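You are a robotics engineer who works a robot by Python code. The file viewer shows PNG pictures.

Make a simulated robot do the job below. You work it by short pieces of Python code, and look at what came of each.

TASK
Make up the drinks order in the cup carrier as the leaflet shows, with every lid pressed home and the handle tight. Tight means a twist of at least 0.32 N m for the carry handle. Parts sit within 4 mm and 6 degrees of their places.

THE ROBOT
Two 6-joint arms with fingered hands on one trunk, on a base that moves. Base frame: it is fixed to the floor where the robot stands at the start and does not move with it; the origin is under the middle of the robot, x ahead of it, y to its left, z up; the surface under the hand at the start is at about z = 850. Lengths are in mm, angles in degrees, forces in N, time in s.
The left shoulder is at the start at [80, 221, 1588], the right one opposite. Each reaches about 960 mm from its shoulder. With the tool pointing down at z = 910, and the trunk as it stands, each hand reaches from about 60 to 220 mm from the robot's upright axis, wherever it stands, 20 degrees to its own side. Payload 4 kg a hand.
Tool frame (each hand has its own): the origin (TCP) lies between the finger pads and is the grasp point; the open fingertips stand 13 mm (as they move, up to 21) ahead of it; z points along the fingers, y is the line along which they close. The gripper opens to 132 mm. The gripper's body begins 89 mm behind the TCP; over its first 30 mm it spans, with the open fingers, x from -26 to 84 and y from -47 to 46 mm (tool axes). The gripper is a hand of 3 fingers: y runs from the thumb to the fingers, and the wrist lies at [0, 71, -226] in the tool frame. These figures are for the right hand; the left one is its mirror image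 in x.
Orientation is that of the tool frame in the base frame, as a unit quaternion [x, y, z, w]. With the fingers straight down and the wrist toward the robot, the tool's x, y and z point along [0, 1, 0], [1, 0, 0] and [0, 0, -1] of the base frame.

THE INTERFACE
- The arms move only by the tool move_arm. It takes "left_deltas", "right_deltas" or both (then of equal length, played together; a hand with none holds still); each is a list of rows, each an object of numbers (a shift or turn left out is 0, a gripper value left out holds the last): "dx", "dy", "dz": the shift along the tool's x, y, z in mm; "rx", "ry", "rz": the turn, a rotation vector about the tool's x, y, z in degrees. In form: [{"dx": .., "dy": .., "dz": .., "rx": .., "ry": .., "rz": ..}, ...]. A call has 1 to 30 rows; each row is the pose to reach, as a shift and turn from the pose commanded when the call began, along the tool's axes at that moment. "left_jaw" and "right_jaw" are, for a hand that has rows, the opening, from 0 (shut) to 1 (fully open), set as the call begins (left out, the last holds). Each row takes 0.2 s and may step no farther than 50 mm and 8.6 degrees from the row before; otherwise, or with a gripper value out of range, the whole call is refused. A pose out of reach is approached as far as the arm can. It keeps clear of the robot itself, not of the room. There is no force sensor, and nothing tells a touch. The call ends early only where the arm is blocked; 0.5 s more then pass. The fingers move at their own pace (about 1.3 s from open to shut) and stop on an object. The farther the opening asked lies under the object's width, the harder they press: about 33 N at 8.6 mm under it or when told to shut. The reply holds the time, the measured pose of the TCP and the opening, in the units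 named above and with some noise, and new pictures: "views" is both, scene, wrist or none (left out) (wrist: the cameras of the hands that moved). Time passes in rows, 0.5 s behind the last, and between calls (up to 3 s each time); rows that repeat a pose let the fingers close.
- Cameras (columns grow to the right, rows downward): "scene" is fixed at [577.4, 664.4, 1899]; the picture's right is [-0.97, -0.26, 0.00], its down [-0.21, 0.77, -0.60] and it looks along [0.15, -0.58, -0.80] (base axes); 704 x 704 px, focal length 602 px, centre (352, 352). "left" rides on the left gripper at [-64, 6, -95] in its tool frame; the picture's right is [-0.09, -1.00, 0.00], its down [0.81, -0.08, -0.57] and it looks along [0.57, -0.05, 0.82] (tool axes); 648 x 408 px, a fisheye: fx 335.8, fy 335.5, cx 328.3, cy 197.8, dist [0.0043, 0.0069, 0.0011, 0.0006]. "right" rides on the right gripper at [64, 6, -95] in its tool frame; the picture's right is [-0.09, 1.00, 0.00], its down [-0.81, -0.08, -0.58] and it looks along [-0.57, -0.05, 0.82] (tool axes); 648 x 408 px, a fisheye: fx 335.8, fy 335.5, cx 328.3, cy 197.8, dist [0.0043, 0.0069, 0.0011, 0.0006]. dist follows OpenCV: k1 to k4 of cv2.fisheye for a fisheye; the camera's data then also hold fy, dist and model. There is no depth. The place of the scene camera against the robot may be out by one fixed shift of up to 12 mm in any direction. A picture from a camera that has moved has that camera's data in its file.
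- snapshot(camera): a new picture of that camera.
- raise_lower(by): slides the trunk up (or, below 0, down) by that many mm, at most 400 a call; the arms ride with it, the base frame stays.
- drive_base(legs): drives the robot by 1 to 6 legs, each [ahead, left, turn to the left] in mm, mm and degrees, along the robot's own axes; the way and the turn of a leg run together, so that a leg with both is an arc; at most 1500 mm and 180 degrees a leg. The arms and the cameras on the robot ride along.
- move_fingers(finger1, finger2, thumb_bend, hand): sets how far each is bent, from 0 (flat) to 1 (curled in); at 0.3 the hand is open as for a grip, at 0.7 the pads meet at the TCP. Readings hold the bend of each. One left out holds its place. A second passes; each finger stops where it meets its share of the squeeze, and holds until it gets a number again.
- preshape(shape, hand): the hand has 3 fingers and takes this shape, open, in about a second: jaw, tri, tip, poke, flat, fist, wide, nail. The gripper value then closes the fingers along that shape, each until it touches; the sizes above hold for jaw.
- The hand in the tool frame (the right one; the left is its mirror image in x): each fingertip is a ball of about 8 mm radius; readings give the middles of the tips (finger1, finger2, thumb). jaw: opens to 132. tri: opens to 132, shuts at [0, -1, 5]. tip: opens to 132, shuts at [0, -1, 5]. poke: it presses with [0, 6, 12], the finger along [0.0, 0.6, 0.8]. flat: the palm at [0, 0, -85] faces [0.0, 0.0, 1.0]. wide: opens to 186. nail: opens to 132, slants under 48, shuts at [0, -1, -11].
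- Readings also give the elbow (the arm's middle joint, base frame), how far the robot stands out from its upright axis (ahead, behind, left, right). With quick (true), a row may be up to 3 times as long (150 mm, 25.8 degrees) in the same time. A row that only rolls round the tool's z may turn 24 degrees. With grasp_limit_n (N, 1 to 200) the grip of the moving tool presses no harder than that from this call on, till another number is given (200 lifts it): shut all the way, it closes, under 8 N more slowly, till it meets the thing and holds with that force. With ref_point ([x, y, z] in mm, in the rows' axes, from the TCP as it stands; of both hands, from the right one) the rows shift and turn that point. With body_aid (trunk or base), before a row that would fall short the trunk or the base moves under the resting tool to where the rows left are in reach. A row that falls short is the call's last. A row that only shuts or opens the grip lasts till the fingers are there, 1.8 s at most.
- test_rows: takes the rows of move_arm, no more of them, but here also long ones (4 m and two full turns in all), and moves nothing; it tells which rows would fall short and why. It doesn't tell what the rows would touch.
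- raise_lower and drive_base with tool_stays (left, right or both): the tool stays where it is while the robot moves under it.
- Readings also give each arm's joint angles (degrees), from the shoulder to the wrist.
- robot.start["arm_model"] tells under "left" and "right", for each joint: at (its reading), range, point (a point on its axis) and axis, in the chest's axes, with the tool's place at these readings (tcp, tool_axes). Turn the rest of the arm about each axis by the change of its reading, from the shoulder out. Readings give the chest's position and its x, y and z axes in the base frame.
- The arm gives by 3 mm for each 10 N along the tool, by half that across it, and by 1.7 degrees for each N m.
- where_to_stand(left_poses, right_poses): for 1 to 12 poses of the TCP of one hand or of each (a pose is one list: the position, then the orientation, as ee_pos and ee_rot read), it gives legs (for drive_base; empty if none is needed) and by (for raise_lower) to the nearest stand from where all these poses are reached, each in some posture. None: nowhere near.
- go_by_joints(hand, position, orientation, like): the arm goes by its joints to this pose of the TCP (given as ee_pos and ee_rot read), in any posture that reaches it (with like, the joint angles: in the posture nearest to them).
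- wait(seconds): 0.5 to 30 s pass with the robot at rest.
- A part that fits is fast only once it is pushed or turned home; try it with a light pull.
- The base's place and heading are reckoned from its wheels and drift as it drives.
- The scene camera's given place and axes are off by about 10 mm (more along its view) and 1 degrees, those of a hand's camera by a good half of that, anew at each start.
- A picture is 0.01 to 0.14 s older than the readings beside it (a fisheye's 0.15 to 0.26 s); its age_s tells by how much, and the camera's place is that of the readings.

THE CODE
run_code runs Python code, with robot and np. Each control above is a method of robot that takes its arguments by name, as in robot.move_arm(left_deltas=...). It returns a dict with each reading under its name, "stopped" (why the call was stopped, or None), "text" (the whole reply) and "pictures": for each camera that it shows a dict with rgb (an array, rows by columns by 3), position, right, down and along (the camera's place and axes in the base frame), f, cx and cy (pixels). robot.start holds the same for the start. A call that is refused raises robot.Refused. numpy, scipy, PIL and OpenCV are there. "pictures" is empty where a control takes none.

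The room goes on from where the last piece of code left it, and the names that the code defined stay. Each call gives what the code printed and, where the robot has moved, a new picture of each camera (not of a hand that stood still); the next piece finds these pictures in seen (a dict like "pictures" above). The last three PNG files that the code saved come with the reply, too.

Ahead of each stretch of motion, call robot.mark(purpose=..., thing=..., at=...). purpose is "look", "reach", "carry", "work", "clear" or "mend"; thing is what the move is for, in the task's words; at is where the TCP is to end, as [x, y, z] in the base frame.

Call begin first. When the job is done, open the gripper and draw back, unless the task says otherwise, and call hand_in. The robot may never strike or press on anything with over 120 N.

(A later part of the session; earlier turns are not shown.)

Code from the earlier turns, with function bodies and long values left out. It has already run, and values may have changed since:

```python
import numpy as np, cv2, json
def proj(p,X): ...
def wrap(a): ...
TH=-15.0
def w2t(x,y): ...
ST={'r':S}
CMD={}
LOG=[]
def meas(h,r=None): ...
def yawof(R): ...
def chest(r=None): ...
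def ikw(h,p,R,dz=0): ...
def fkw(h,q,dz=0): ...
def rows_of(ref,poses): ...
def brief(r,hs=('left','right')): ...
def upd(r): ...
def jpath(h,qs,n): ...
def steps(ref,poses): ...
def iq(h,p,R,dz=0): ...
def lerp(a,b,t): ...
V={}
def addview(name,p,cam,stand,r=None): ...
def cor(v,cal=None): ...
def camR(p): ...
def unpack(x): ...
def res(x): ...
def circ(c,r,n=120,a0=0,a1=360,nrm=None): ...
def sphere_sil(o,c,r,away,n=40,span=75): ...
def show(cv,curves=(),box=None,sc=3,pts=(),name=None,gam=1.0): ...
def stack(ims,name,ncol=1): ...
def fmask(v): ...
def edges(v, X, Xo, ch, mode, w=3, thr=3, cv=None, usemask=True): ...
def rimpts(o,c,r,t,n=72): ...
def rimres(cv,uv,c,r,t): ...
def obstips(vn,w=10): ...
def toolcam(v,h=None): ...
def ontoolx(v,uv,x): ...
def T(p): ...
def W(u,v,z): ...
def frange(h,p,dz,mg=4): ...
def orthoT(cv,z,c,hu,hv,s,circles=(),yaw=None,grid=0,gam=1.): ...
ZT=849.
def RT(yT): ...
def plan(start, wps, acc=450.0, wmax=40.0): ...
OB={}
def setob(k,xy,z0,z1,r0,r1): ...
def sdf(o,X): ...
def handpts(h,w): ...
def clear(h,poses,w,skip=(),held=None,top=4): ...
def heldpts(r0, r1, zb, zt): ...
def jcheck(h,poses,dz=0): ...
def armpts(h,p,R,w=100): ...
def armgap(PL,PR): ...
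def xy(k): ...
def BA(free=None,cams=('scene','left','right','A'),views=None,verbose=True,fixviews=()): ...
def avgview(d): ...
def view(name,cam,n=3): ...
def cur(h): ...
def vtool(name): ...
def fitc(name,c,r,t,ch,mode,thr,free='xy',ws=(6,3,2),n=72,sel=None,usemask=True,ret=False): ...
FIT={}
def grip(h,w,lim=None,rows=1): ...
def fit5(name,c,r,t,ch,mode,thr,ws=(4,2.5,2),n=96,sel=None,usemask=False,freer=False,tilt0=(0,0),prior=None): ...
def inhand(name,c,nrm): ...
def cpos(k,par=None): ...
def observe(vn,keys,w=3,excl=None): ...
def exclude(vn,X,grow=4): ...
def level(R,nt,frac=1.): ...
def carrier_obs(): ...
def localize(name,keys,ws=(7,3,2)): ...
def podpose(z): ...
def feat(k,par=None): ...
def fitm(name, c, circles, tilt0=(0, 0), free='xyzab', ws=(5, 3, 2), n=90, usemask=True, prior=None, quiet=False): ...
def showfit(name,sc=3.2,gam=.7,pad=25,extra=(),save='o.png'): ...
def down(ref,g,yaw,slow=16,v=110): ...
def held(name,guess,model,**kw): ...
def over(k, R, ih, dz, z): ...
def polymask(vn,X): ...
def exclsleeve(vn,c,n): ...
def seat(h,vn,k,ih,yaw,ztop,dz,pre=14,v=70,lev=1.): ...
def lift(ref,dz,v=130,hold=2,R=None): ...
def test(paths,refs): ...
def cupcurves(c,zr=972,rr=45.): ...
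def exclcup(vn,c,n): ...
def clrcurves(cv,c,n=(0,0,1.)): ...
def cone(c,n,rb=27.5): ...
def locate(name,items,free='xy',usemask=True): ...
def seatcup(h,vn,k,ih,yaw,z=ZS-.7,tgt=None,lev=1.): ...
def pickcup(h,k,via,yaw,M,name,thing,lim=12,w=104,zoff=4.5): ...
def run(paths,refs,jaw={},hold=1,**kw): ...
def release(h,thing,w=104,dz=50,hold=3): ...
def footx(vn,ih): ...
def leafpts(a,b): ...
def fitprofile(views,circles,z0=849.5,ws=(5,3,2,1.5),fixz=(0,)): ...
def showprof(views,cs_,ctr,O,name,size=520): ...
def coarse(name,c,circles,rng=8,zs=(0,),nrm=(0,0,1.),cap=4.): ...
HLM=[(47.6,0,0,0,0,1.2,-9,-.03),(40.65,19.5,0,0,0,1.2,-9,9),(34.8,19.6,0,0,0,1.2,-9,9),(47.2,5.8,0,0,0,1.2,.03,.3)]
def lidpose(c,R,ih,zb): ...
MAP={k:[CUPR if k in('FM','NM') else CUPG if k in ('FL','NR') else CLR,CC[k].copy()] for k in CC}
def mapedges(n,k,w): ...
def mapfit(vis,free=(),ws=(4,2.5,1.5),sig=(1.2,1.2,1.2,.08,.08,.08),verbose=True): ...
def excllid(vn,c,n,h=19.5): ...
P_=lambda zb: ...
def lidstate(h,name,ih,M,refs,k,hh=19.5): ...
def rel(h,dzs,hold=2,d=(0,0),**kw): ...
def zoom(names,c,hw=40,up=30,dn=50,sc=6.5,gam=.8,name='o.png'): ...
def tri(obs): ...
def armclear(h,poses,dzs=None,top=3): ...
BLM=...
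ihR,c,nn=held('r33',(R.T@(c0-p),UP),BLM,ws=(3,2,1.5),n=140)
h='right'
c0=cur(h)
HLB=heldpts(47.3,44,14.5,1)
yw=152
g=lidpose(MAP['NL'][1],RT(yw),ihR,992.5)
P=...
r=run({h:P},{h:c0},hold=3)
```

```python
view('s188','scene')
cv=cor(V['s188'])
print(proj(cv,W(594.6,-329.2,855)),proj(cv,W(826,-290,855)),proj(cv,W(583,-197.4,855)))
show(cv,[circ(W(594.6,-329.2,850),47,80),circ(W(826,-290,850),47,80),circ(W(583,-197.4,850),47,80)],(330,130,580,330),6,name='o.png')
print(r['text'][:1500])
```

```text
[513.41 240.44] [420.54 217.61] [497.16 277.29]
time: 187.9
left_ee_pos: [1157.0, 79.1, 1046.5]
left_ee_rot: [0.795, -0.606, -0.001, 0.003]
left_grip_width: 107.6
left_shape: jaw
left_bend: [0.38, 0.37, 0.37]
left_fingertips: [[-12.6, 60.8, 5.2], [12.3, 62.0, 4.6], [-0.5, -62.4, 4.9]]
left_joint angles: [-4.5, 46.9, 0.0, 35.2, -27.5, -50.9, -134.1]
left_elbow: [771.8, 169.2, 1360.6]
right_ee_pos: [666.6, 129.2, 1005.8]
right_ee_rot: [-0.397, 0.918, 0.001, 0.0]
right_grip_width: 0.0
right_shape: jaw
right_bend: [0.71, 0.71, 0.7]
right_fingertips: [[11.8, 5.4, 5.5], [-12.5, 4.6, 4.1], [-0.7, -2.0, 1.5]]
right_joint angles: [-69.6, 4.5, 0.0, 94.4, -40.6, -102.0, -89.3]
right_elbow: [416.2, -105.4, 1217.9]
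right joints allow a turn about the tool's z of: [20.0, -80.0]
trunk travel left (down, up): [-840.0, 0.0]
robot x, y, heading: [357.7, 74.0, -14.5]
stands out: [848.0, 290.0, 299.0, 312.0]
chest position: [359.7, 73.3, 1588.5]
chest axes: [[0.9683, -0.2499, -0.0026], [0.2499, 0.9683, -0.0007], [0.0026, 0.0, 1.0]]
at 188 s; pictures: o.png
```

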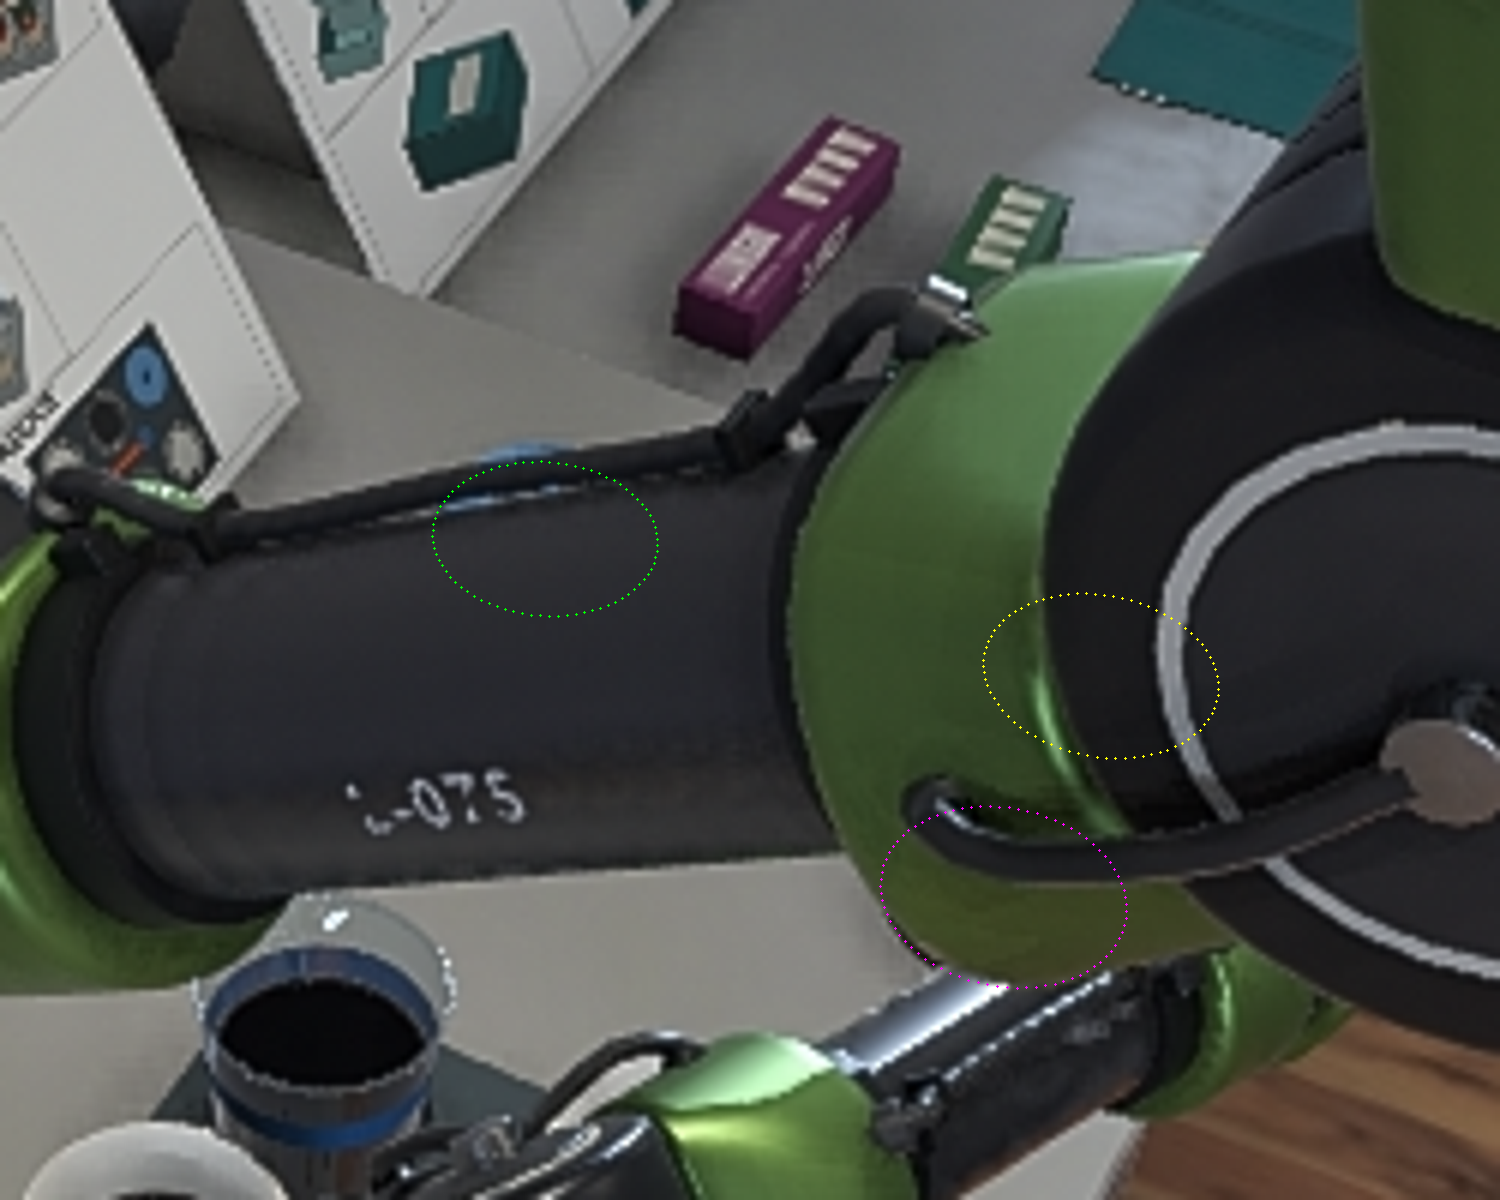

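```python
view('l188','left')
print([n for n in V][-14:])
cv=cor(V['l188']); print(proj(cv,W(594.6,-329.2,855)),proj(cv,W(583,-197.4,855)))
show(cv,[circ(W(594.6,-329.2,850),47,80),circ(W(826,-290,850),47,80),circ(W(583,-197.4,850),47,80)],None,2.5,name='o.png')
for l in LOG[-6:]: print(l['time'],l['right_grip_width'],l['right_fingertips'],T(np.array(l['right_ee_pos'])))
```

```text
['l31', 's5', 'l32', 'l33', 's6', 'l34', 's7', 'l35', 's8', 'r32', 'r33', 'b1h', 's188', 'l188']
[-38.56 249.27] [-52.36 208.99]
172.4 111.5 [[12.0, 64.2, 4.9], [-11.4, 64.0, 4.6], [0.6, -65.2, 4.1]] [ 595.45 -334.07  927.4 ]
173.2 111.5 [[12.0, 64.2, 4.9], [-11.4, 64.0, 4.6], [0.6, -65.2, 4.1]] [ 595.36 -334.09  927.4 ]
176.2 111.5 [[12.0, 64.2, 4.9], [-11.4, 64.0, 4.6], [0.6, -65.2, 4.1]] [ 595.26 -334.12  927.3 ]
180.3 111.5 [[12.0, 64.2, 4.9], [-11.4, 64.0, 4.6], [0.6, -65.2, 4.1]] [ 594.08 -328.95  862.9 ]
182.1 84.8 [[11.8, 51.3, 4.4], [-12.3, 50.2, 5.3], [-0.4, -52.0, 4.2]] [ 595.29 -329.97  864.7 ]
187.9 0.0 [[11.8, 5.4, 5.5], [-12.5, 4.6, 4.1], [-0.7, -2.0, 1.5]] [ 610.45  297.33 1005.8 ]
at 188 s; pictures: o.png
```

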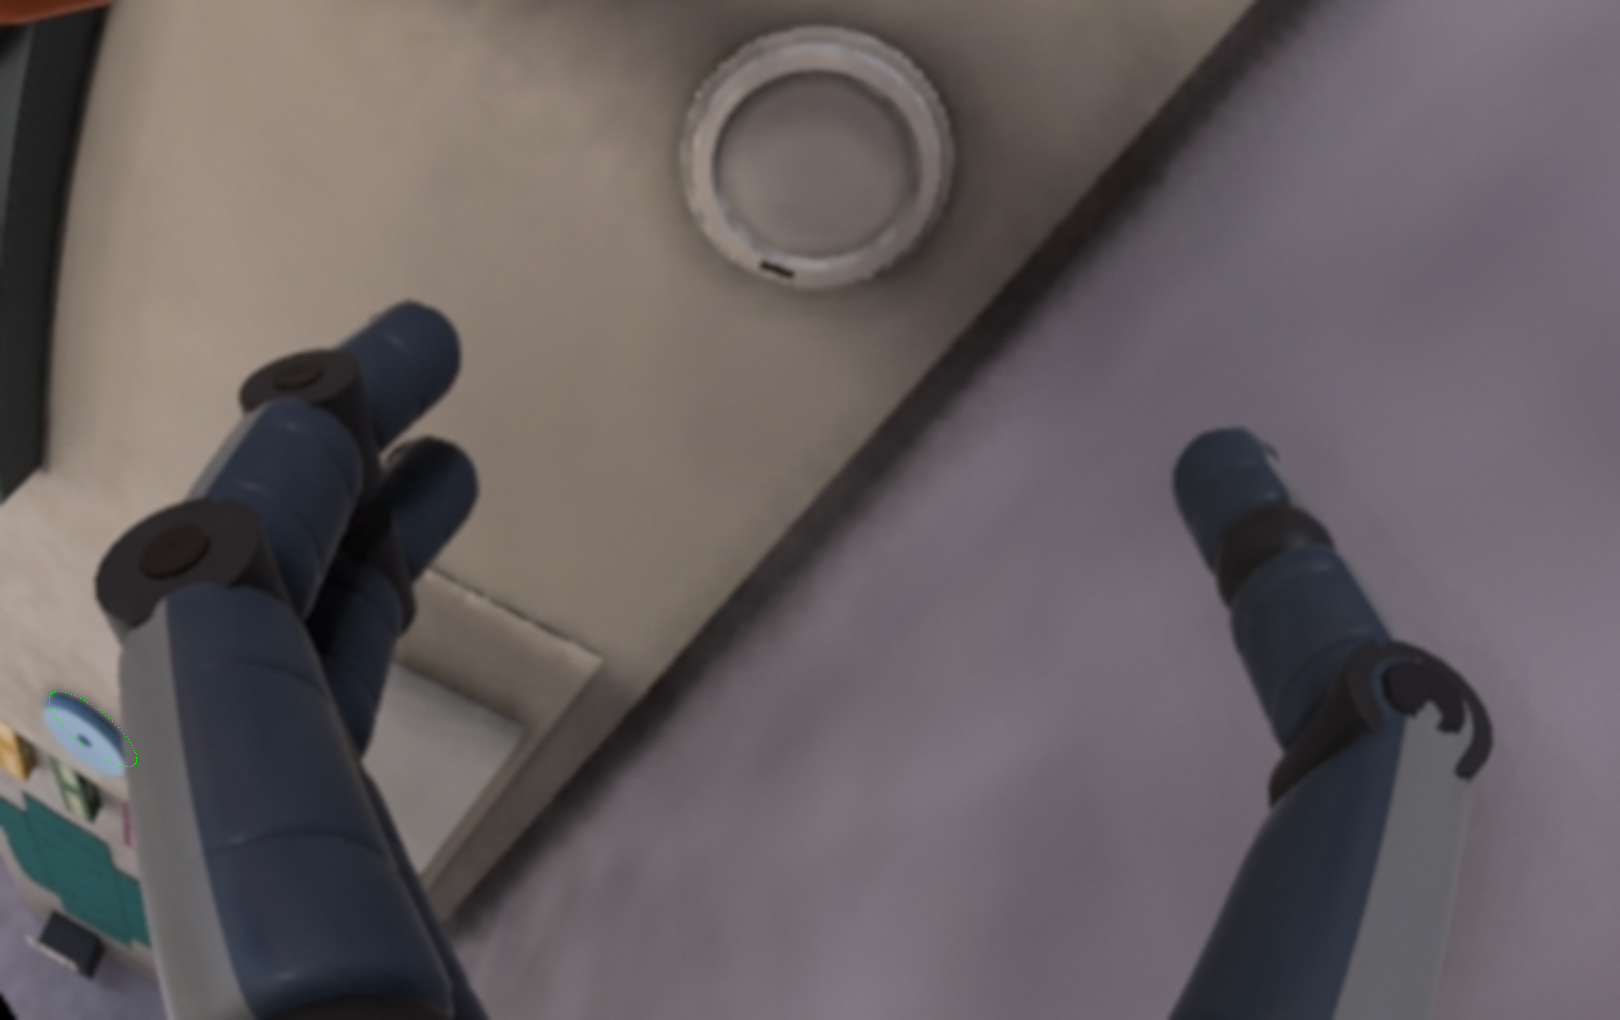

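```python
a=show(cor(V['r33']),[],(100,20,560,330),3.6,gam=.8,name='a.png')
b=show(cor(V['r32']),[],(180,0,480,230),5,gam=.8,name='b.png')
c=show(cor(V['l188']),[],(0,260,70,325),18,gam=.8,name='c.png')
# other views of the blue lids
for n in V:
    try:
        cv=cor(V[n])
    except Exception as e: continue
    for k,p in (('B1',W(594.6,-329.2,856)),('B2',W(826,-290,856))):
        d=p-cv['position']; u=proj(cv,p); H_,W_=cv['rgb'].shape[:2]
        if 0<u[0]<W_ and 0<u[1]<H_ and (cv['R']@d)[2]>0 and np.linalg.norm(d)<600: print(n,k,u.round(),round(np.linalg.norm(d)),'elev',round(np.degrees(np.arcsin(-d[2]/np.linalg.norm(d)))))
```

```text
r0 B1 [214. 235.] 319 elev 44
r0 B2 [464. 236.] 329 elev 43
rA B2 [ 86. 106.] 503 elev 47
l10 B1 [ 82. 331.] 595 elev 21
l11 B1 [ 78. 340.] 587 elev 17
r26 B2 [102. 120.] 337 elev 48
r27 B2 [ 70. 154.] 298 elev 41
l15 B1 [223. 299.] 555 elev 35
l15 B2 [364. 321.] 577 elev 33
r31 B1 [331. 108.] 175 elev 70
r31 B2 [342. 347.] 338 elev 29
l16 B1 [207. 355.] 508 elev 24
l16 B2 [365. 375.] 531 elev 23
l17 B1 [214. 327.] 528 elev 29
l17 B2 [364. 348.] 551 elev 27
r32 B1 [334. 109.] 174 elev 70
r32 B2 [343. 347.] 337 elev 29
r33 B1 [323. 171.] 118 elev 59
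r33 B2 [339. 407.] 312 elev 19
at 188 s; pictures: a.png, b.png, c.png
```

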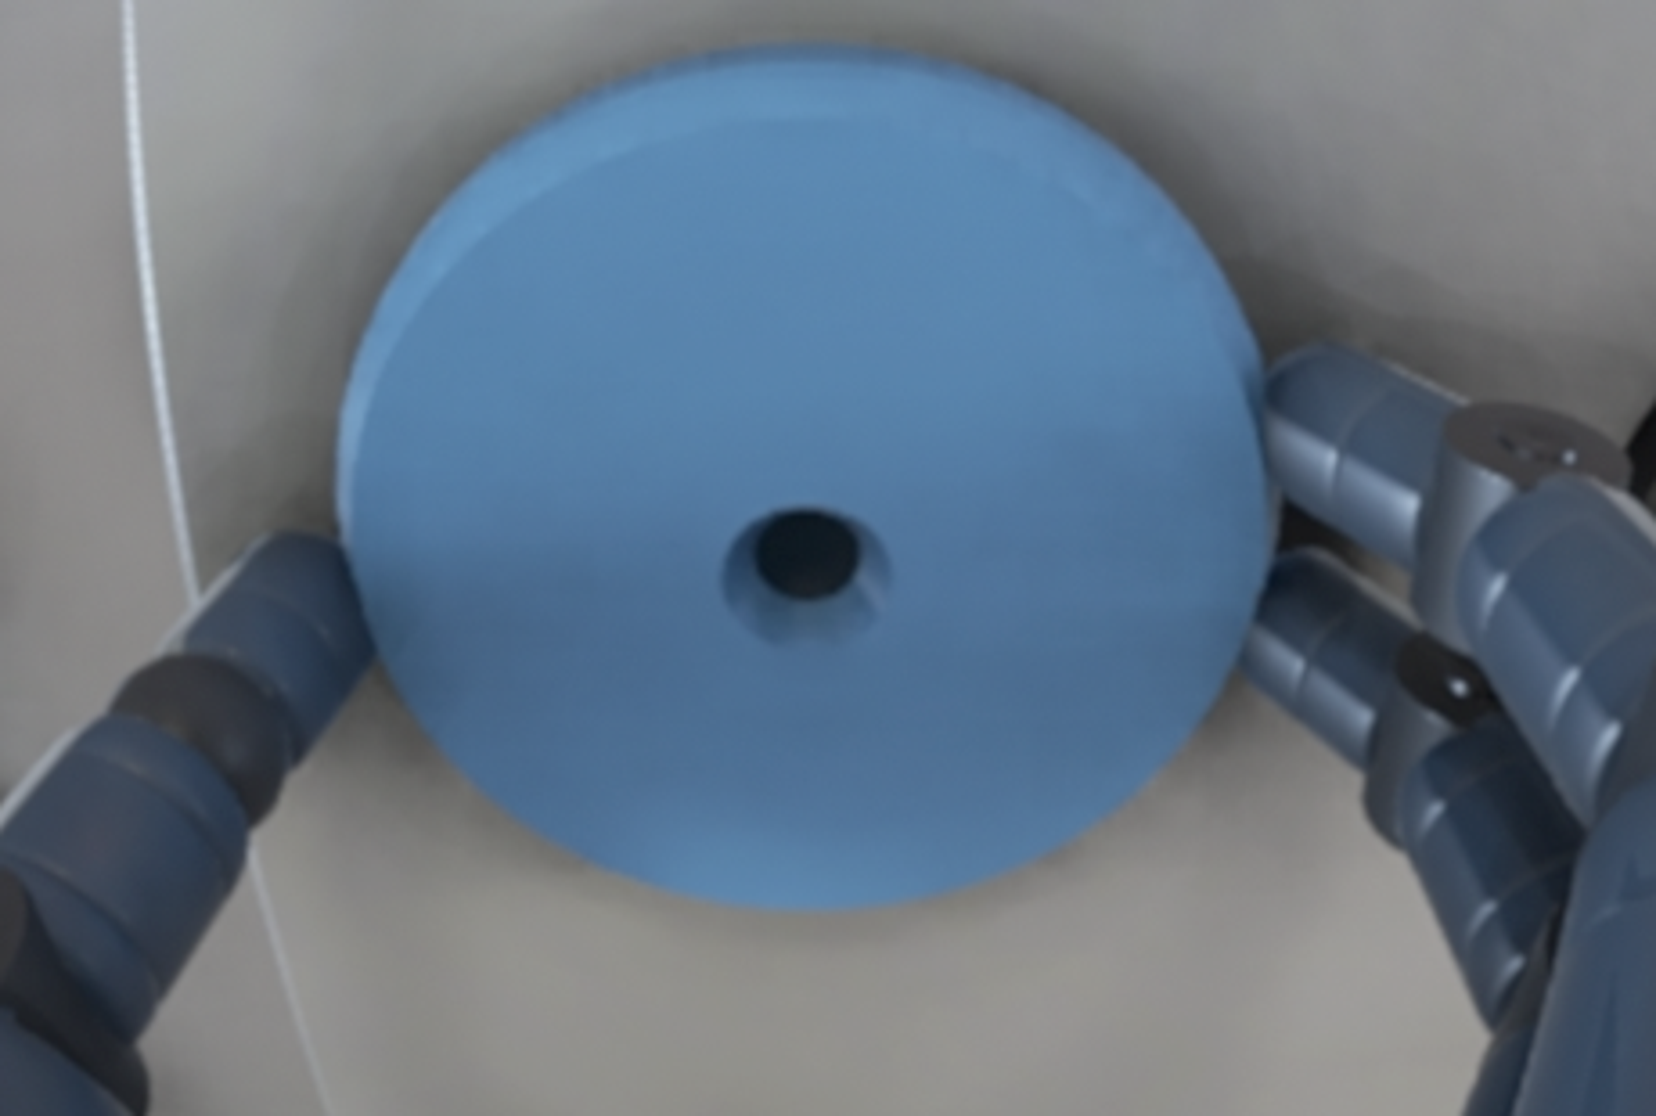

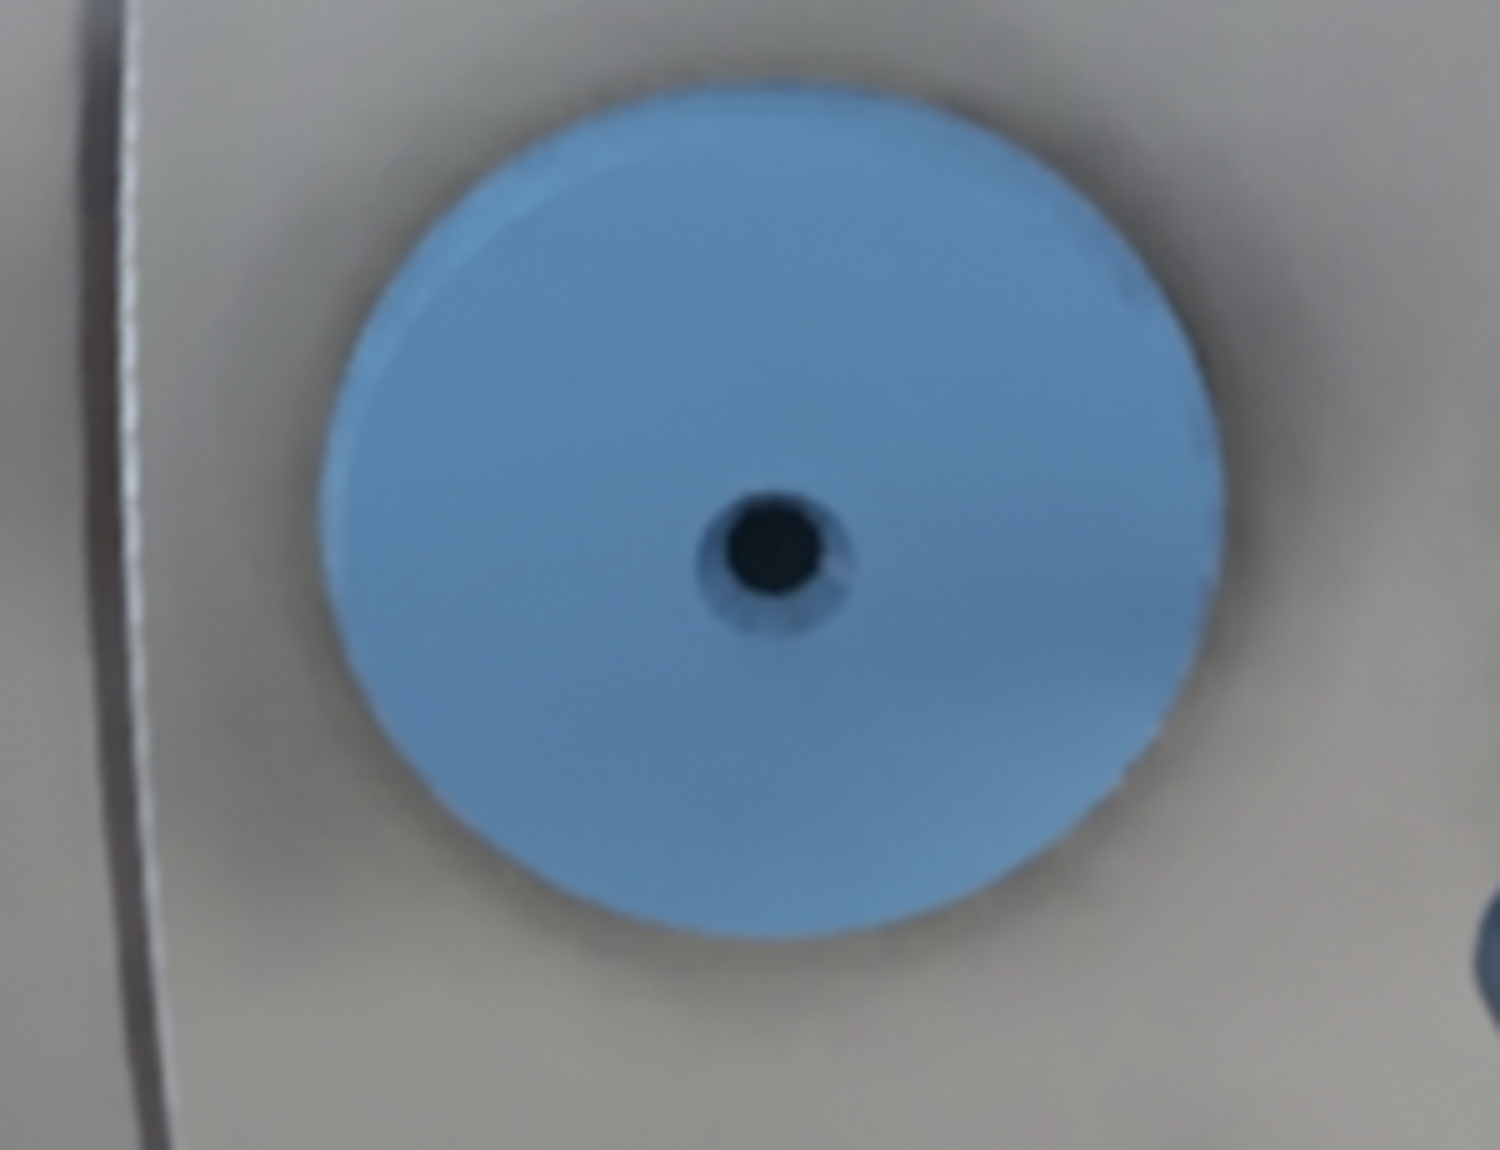

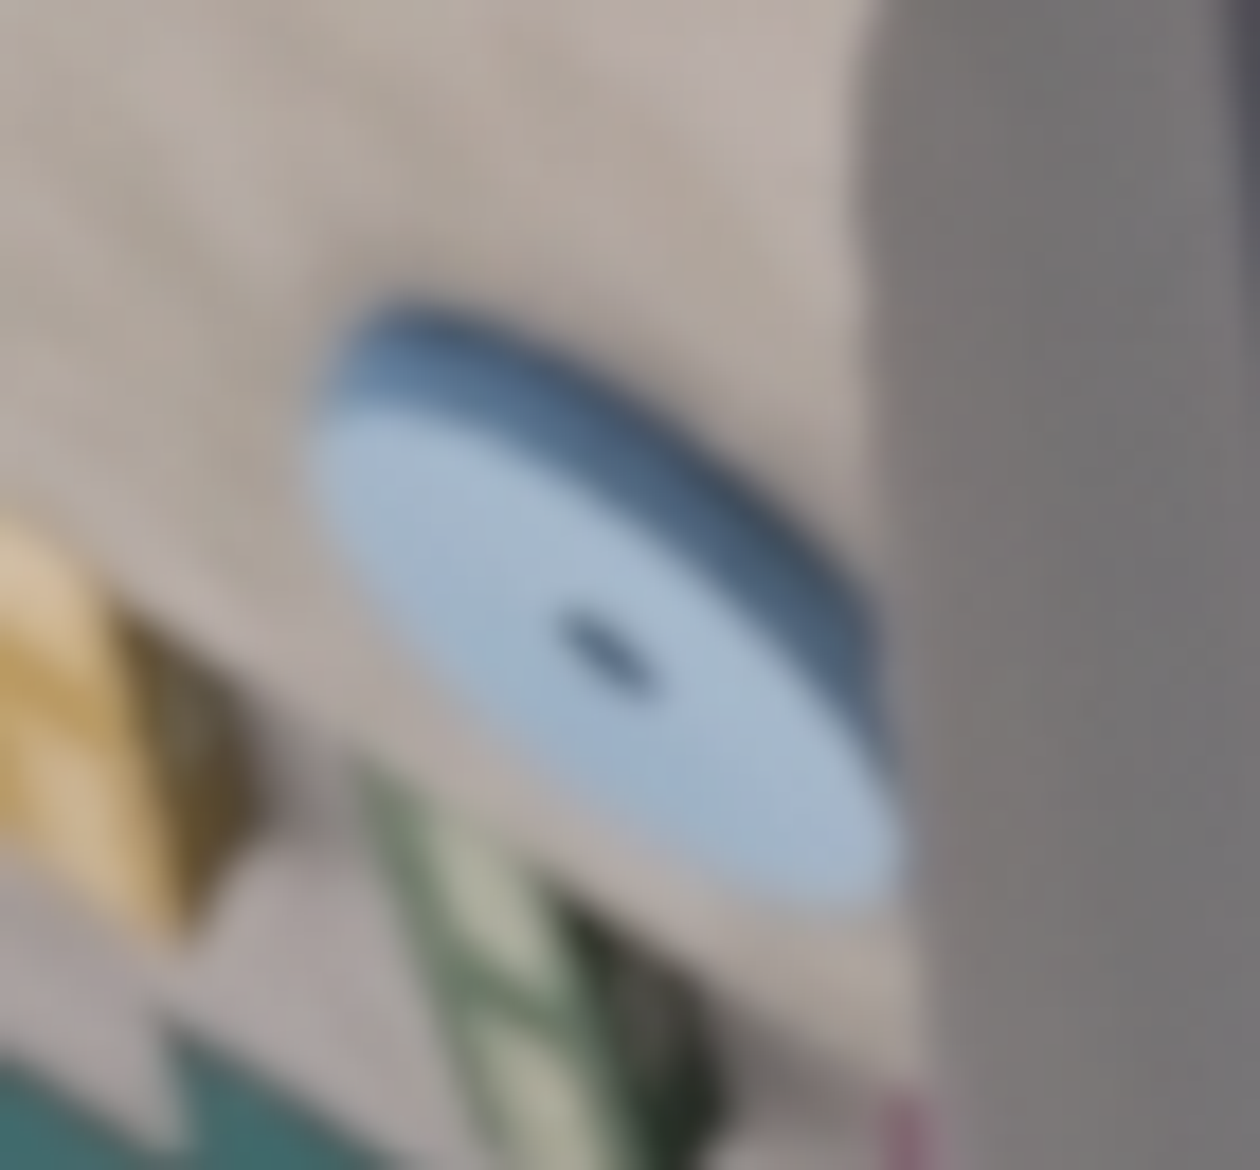

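```python
h='right'; c0=cur(h); g=W(594.6,-329.2,932)
P=plan(c0,[(W(640,215,1022),145,200,50),(W(680,20,1022),130,220,80),(W(668,-235,1005),112,220,70),(g+[0,0,12],102,180,12),(g,102,70)])
print(len(P),jcheck(h,P),clear(h,P,112),armgap([cur('left')],P),test({h:P},{h:c0})[:150])
robot.mark(purpose='mend',thing='blue lid',at=list(map(float,g)))
r=run({h:P},{h:c0},jaw={h:108},hold=3); view('r40','right')
show(cor(V['r40']),[circ(W(594.6,-329.2,850),47.3,120),circ(W(826,-290,850),47,80),circ(W(583,-197.4,850),47,80)],None,2.6,name='o.png')
```

```text
19 margin 12 maxstep 10 elbow z 1212 q [  50.  -17.    0.  103.  -23.  -52. -143.] {'cNL': 27, 'cFL': 33, 'cNR': 36, 'cFM': 37} 95 ok
t=193.2 right: T[ 597.47 -329.21  931.86] err [ 2.87 -0.01 -0.14] yawT 102.1 tilt [-0.07  0.02] grip 106.8 chestz 1587.4
at 193 s; pictures: scene, right, o.png
```

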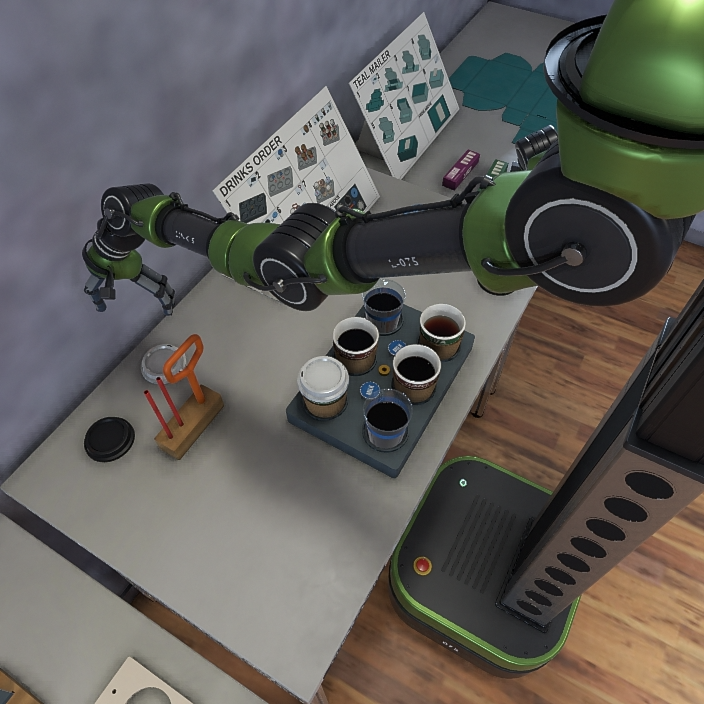

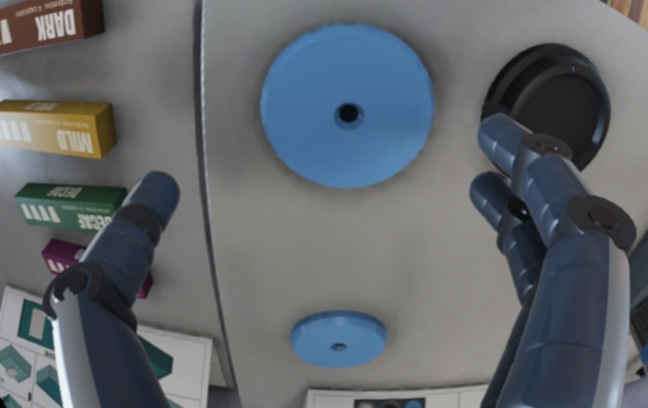

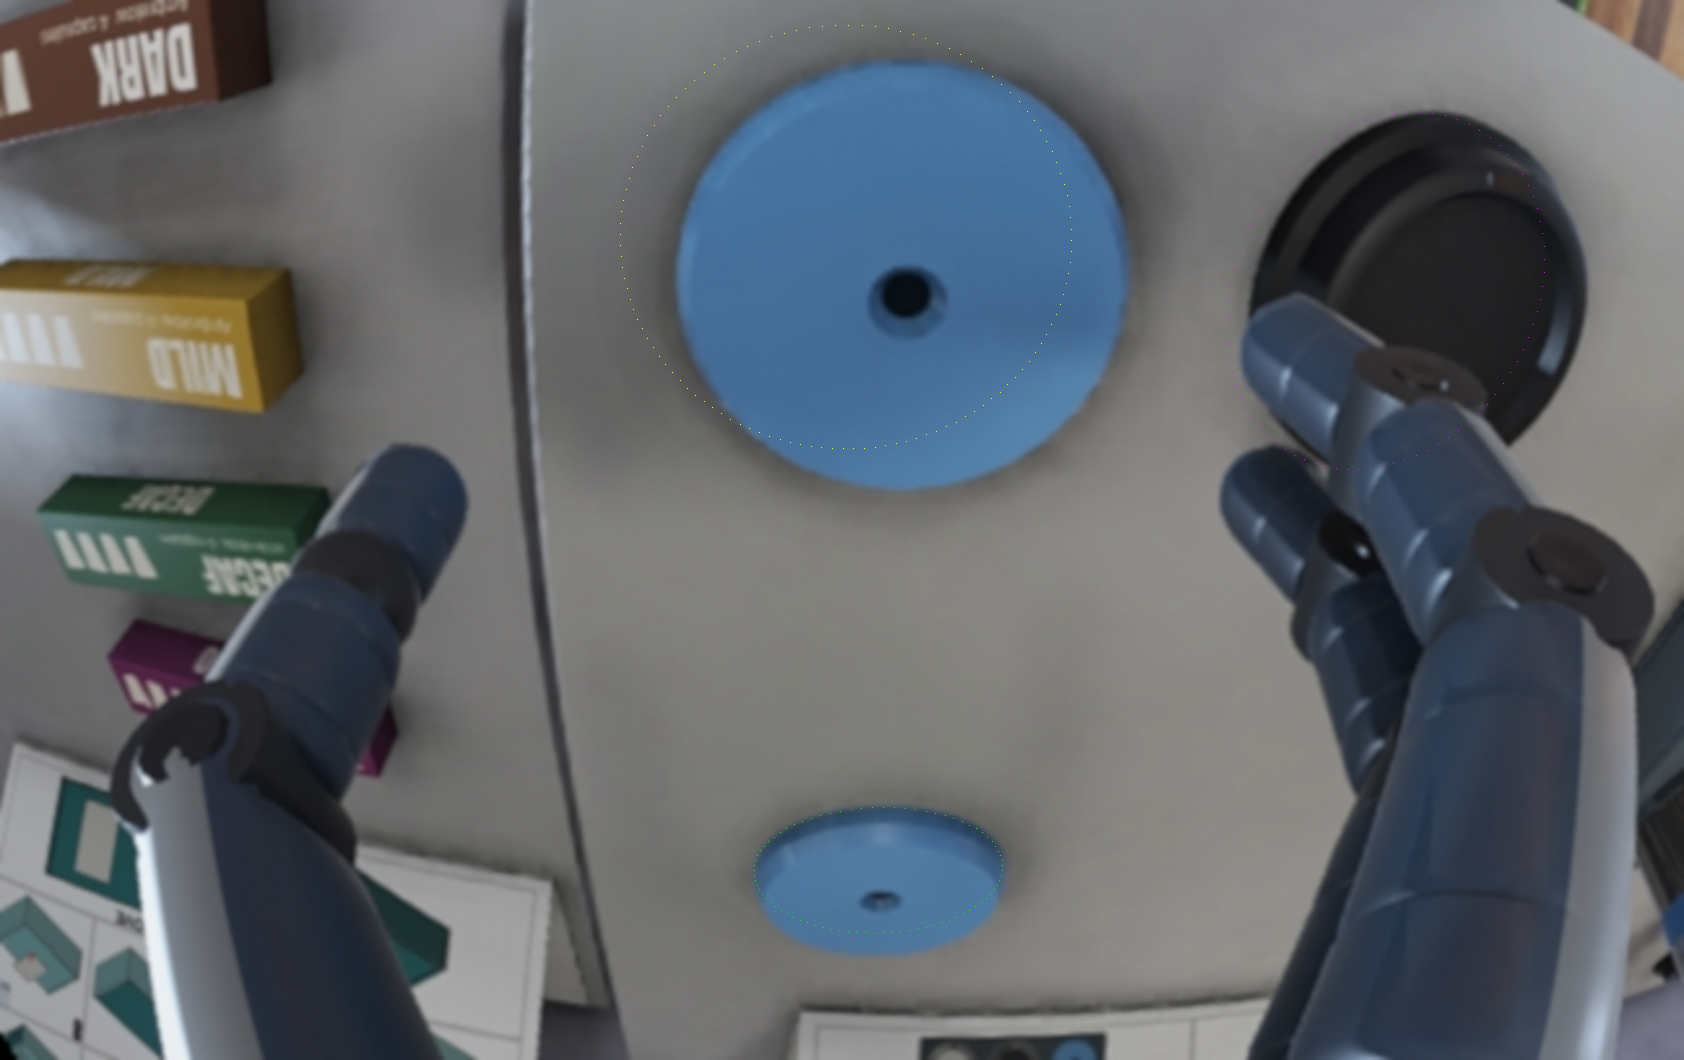

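```python
c=coarse('r40',W(600,-316,849.5),BLM,rng=8)
cB1,nn=fitm('r40',c,BLM,free='xyz',ws=(4,2,1.5),n=140)
a=showfit('r40',sc=5,save='a.png')
cB2,_=fitm('r40',W(826,-290,849.5),BLM,free='xy',ws=(4,2,1.5),n=100)
u=proj(cor(V['r40']),cB2); show(cor(V['r40']),[],(u[0]-60,u[1]-35,u[0]+60,u[1]+45),14,gam=1.2,name='b.png')
c=coarse('r40',W(582,-186,849.5),HLM,rng=8); cK2,_=fitm('r40',c,HLM,free='xy',ws=(4,2,1.5),n=140)
print(T(vtool('r40')[0]), ZT)
```

```text
r40 fit T [ 599.8  -316.05  849.79] lean [0. 0.] [(28, -0.01, 0.1), (32, -0.11, 0.11), (140, 0.15, 0.19), (52, 0.01, 0.13)]
r40 fit T [ 826.1  -289.28  849.5 ] lean [0. 0.] [(44, -0.37, 0.37), (45, -0.05, 0.08), (100, -0.14, 0.2), (7, -0.15, 0.15)]
r40 fit T [ 581.9  -191.27  849.5 ] lean [0. 0.] [(37, -0.12, 0.14), (76, -0.56, 0.66), (63, 0.19, 0.2), (7, -0.31, 0.31)]
[ 597.47 -329.21  931.86] 849.0
at 193 s; pictures: a.png, b.png
```

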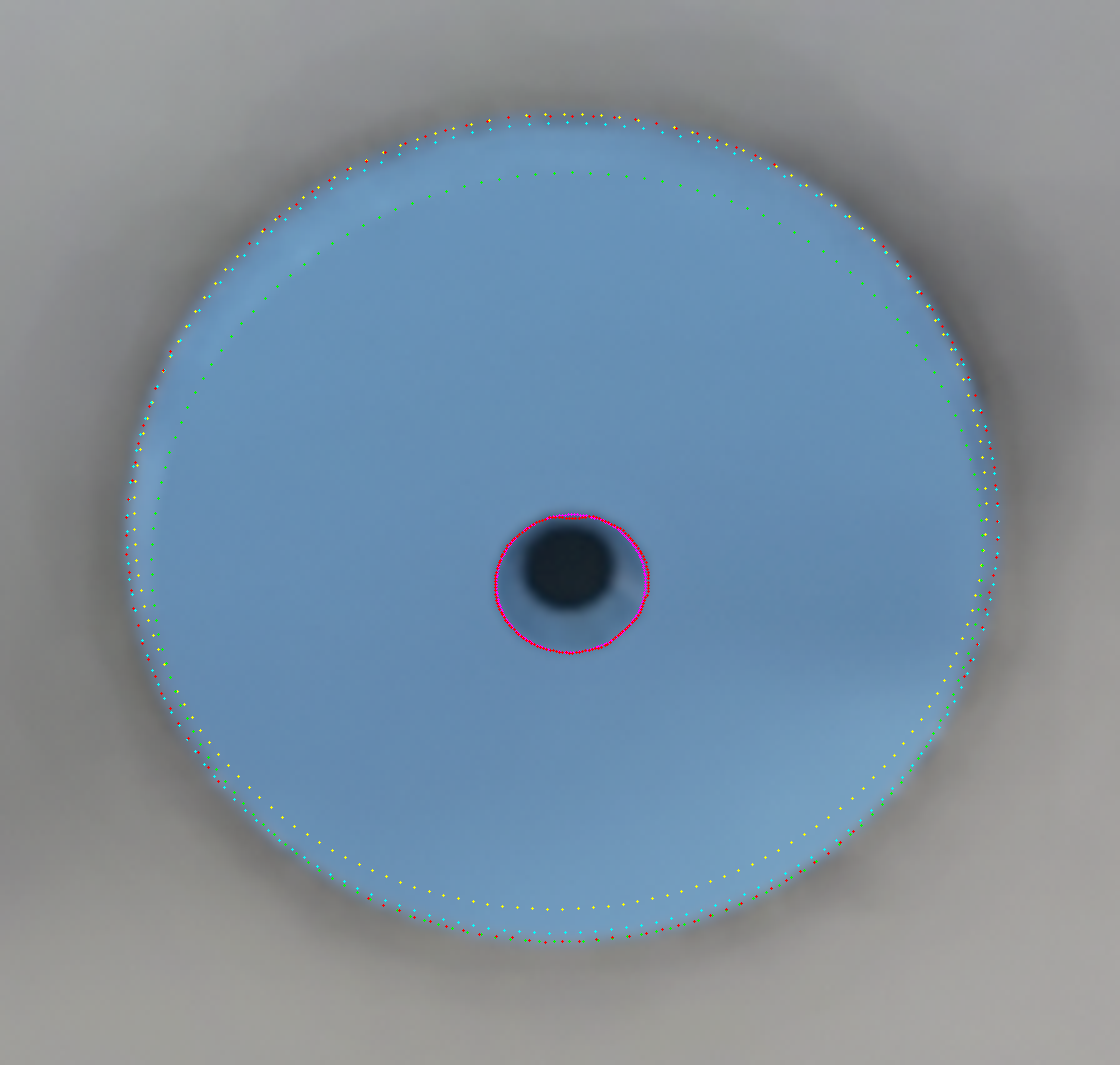

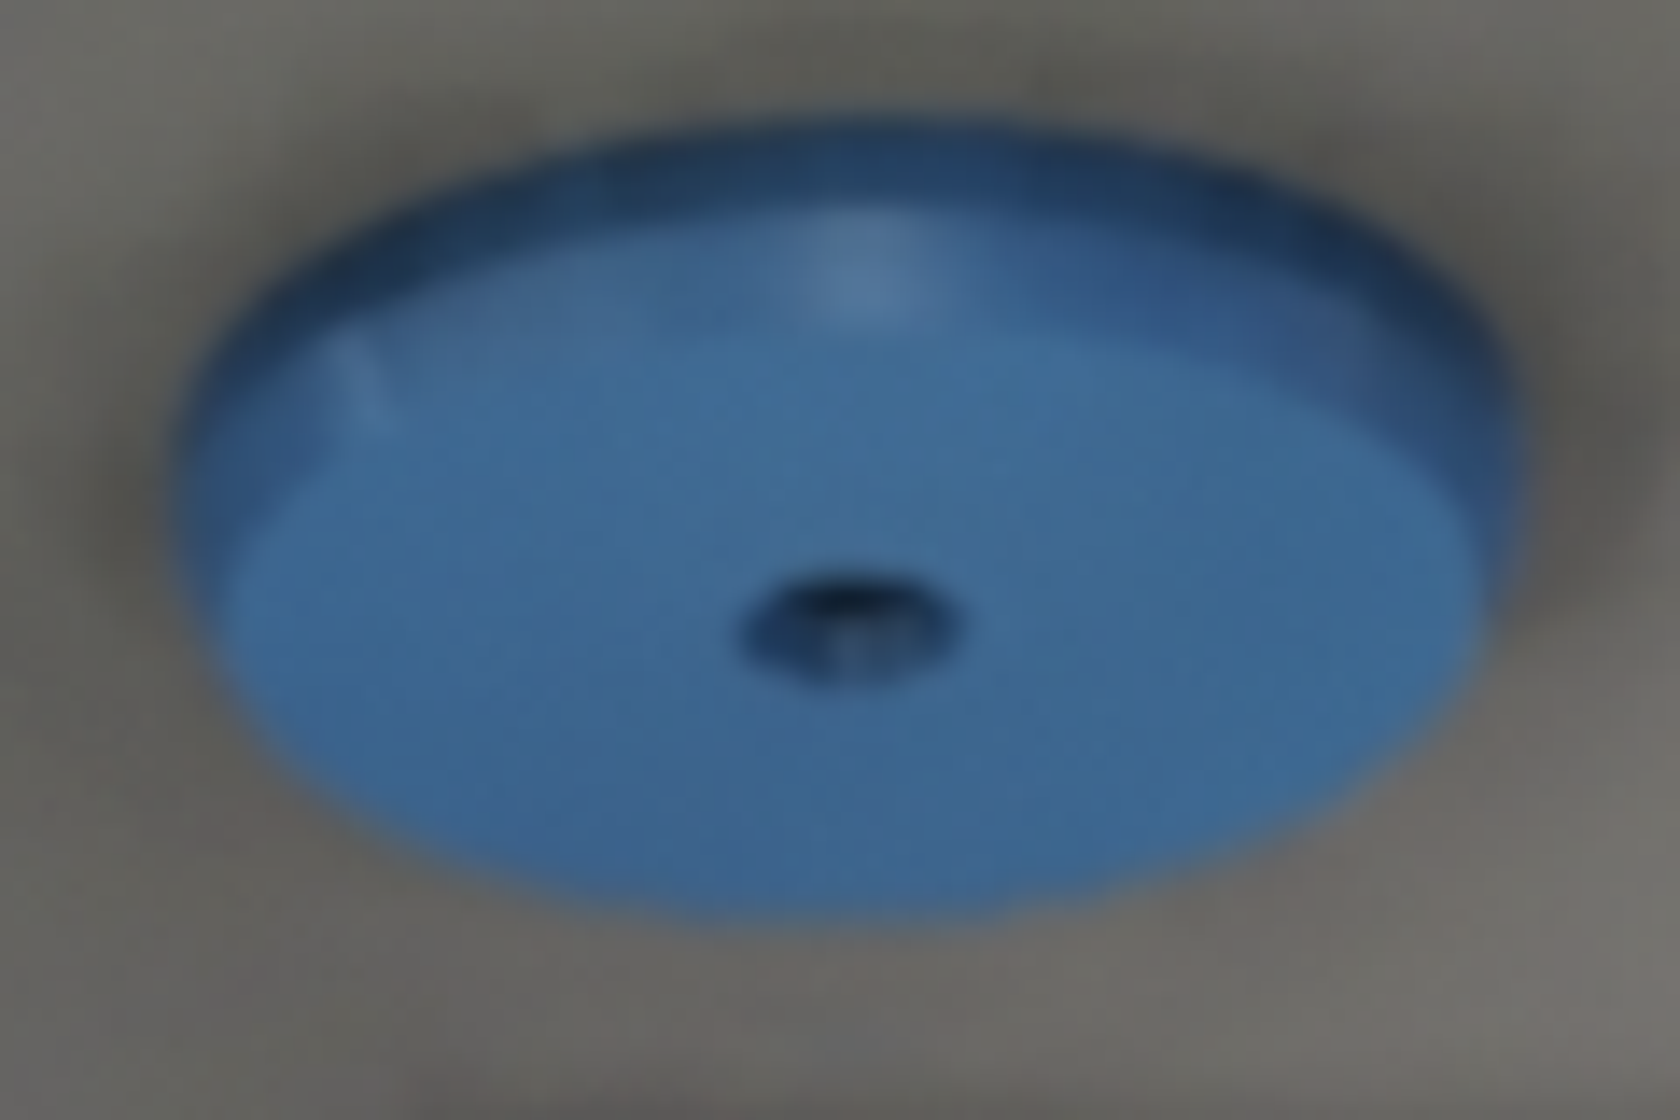

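```python
for n in ['l28','l29','l30','l31','l32','l33','l34','l35']:
    if n not in V: continue
    v=V[n]; p,R=vtool(n)
    rr=v.get('r') or v.get('reading') 
    try:
        ih,c,nn=held(n,(np.array([0,0,21.]),np.array([0,0,-1.])),HLM,ws=(5,2.5,1.5),n=140,quiet=True,usemask=True)
        print(n,T(p),FIT['q'])
    except Exception as e: print(n,'x',e)
print([k for k in V['l31']])
for l in LOG[-22:]: print(l['time'],l['left_grip_width'],l['left_fingertips'],T(np.array(l['left_ee_pos'])))
```

```text
in hand [ 1.32 -0.42 23.12] [-1.46  2.09]
l28 [ 610.44  298.99 1009.78] [(18, -0.34, 0.74), (52, -0.12, 0.69), (52, 0.49, 0.87), 0]
  in hand [-0.38 -0.39 19.97] [-1.05  2.55]
l29 [852.27 599.45 918.88] [(23, -0.17, 0.68), (32, -0.15, 0.71), (30, 0.08, 0.42), (6, -0.3, 0.38)]
  in hand [ 0.46  2.08 21.88] [ 0.09 -1.94]
l30 [849.77 592.71 870.72] [(24, -0.32, 0.48), (85, -0.23, 0.42), (102, 0.16, 0.32), (12, 1.37, 1.37)]
  in hand [-0.  0. 21.] [-0. -0.]
l31 [ 745.92  301.88 1012.13] [0, 0, 0, 0]
  in hand [ 0.  0. 21.] [ 0. -0.]
l32 [747.04 300.66 985.06] [0, 0, 0, 0]
  in hand [ 0. -0. 21.] [ 0. -0.]
l33 [747.18 300.58 982.88] [0, 0, 0, 0]
  in hand [ 0. -0. 21.] [ 0. -0.]
l34 [747.   301.44 991.52] [0, 0, 0, 0]
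  in hand [-0.73  0.43 21.76] [ 1.27 -0.66]
l35 [ 746.32  300.75 1029.33] [(16, 0.11, 0.75), (31, -0.14, 0.42), (27, 0.24, 0.71), (4, -0.21, 0.53)]
['position', 'right', 'down', 'along', 'f', 'cx', 'cy', 'fy', 'dist', 'model', 'age_s', 'rgb', 'f32', 'cam', 'stand', 'name', 'tool', 'tips', 'tool_read', 'avg', '_R', '_m', 'excl']
140.0 75.7 [[-12.3, 45.4, 4.2], [12.0, 46.7, 4.5], [-0.2, -46.9, 3.7]] [ 744.42  298.44 1073.1 ]
142.2 75.6 [[-12.3, 45.4, 4.2], [12.0, 46.7, 4.5], [-0.2, -46.9, 3.7]] [742.19 301.36 965.7 ]
145.1 104.4 [[-11.9, 60.1, 5.1], [11.6, 59.6, 6.1], [-0.4, -60.7, 4.6]] [ 741.15  301.39 1014.9 ]
147.0 104.4 [[-11.9, 60.1, 5.1], [11.6, 59.6, 6.1], [-0.4, -60.7, 4.6]] [ 696.99  444.54 1016.6 ]
148.5 104.4 [[-11.9, 60.1, 5.1], [11.6, 59.6, 6.1], [-0.4, -60.7, 4.6]] [696.04 446.56 959.5 ]
150.3 73.1 [[-12.2, 45.0, 4.9], [11.6, 47.5, 5.2], [-0.4, -43.5, 3.8]] [696.04 446.56 959.3 ]
153.2 72.9 [[-12.4, 44.9, 5.7], [12.6, 45.9, 5.6], [-0.4, -43.5, 3.8]] [ 611.38  301.2  1030.9 ]
155.2 72.8 [[-12.1, 45.1, 4.9], [12.6, 45.9, 5.6], [-0.4, -43.5, 3.8]] [611.1  299.16 965.  ]
157.9 103.6 [[-11.7, 59.3, 5.0], [11.6, 60.6, 5.6], [0.1, -61.1, 3.8]] [ 611.25  298.58 1012.8 ]
160.9 111.7 [[-11.6, 64.0, 6.5], [11.5, 63.1, 6.5], [0.9, -64.7, 3.9]] [850.82 599.54 918.8 ]
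162.3 111.7 [[-11.6, 64.0, 6.5], [11.5, 63.1, 6.5], [0.9, -64.7, 3.9]] [849.87 592.24 872.1 ]
164.4 73.9 [[-12.2, 47.8, 5.0], [12.7, 47.4, 5.6], [0.3, -42.7, 3.8]] [849.8  592.12 872.  ]
167.7 73.8 [[-12.2, 47.8, 5.0], [11.8, 47.7, 5.1], [0.3, -42.7, 3.8]] [ 744.5   300.84 1011.4 ]
169.6 73.8 [[-12.2, 47.8, 5.0], [11.8, 47.7, 5.1], [0.3, -42.7, 3.8]] [746.33 300.61 985.9 ]
170.9 73.8 [[-12.2, 47.8, 5.0], [11.8, 47.7, 5.1], [0.3, -42.7, 3.8]] [746.16 300.46 982.8 ]
172.4 74.2 [[-12.2, 47.8, 5.0], [11.8, 47.7, 5.1], [0.3, -42.7, 3.8]] [746.63 299.86 991.9 ]
173.2 74.2 [[-12.2, 47.8, 5.0], [11.8, 47.7, 5.1], [0.3, -42.7, 3.8]] [745.81 299.43 984.5 ]
176.2 106.1 [[-12.6, 60.8, 5.2], [11.6, 60.7, 4.7], [-0.6, -61.6, 4.1]] [ 745.73  301.28 1030.  ]
180.3 107.6 [[-12.6, 60.8, 5.2], [12.3, 62.0, 4.6], [-0.5, -62.4, 4.9]] [1094.96  374.97 1046.8 ]
182.1 107.6 [[-12.6, 60.8, 5.2], [12.3, 62.0, 4.6], [-0.5, -62.4, 4.9]] [1095.03  375.1  1046.3 ]
187.9 107.6 [[-12.6, 60.8, 5.2], [12.3, 62.0, 4.6], [-0.5, -62.4, 4.9]] [1097.1   375.86 1046.5 ]
193.2 107.6 [[-12.6, 60.8, 5.2], [12.3, 62.0, 4.6], [-0.5, -62.4, 4.9]] [1097.09  373.58 1046.7 ]
at 193 s; pictures: none, as the robot has not moved
```

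```python
h='right'; ref=vtool('r40'); R=RT(102)
g=cB1+[0,0,9.8]-R@np.array([0,0.2,0])
setob('K2',cK2,849,869,48,42)
P=plan(ref,[(g+[0,0,28],102,110,10),(g+[0,0,4],102,50,0),(g,102,15)])
print(len(P),clear(h,P,100),jcheck(h,P))
robot.mark(purpose='mend',thing='blue lid',at=list(map(float,g)))
r=run({h:P},{h:ref},jaw={h:101},hold=2); print(r['right_fingertips'])
view('r41','right'); ih,c,nn=held('r41',(np.array([0,0,13.]),np.array([0,0,-1.])),BLM,ws=(4,2,1.5),n=140)
print('tcp-cmd',T(vtool('r41')[0]-CMD[h][0]))
showfit('r41',sc=3.6,pad=70)
```

```text
7 {'table': -2, 'K2': 13, 'B2': 174, 'cNR': 240} margin 31 maxstep 4 elbow z 1215 q [  47.  -15.    0.   89.  -30.  -43. -131.]
t=195.1 right: T[ 600.3  -317.78  863.52] err [ 0.46 -1.54  3.93] yawT 102.2 tilt [-0.1   0.29] grip 101.6 chestz 1586.9
[[12.0, 60.6, 4.9], [-12.1, 58.8, 5.0], [0.6, -59.9, 3.8]]
r41 fit T [ 599.3  -317.34  850.31] lean [0.18 0.03] [(26, -0.06, 0.19), (64, -0.05, 0.09), (118, 0.23, 0.31), (33, -0.02, 0.21)]
  in hand [ 0.88  0.58 13.21] [-0.15  0.3 ]
tcp-cmd [ 0.46 -1.54  3.93]
at 195 s; pictures: scene, right, o.png
```

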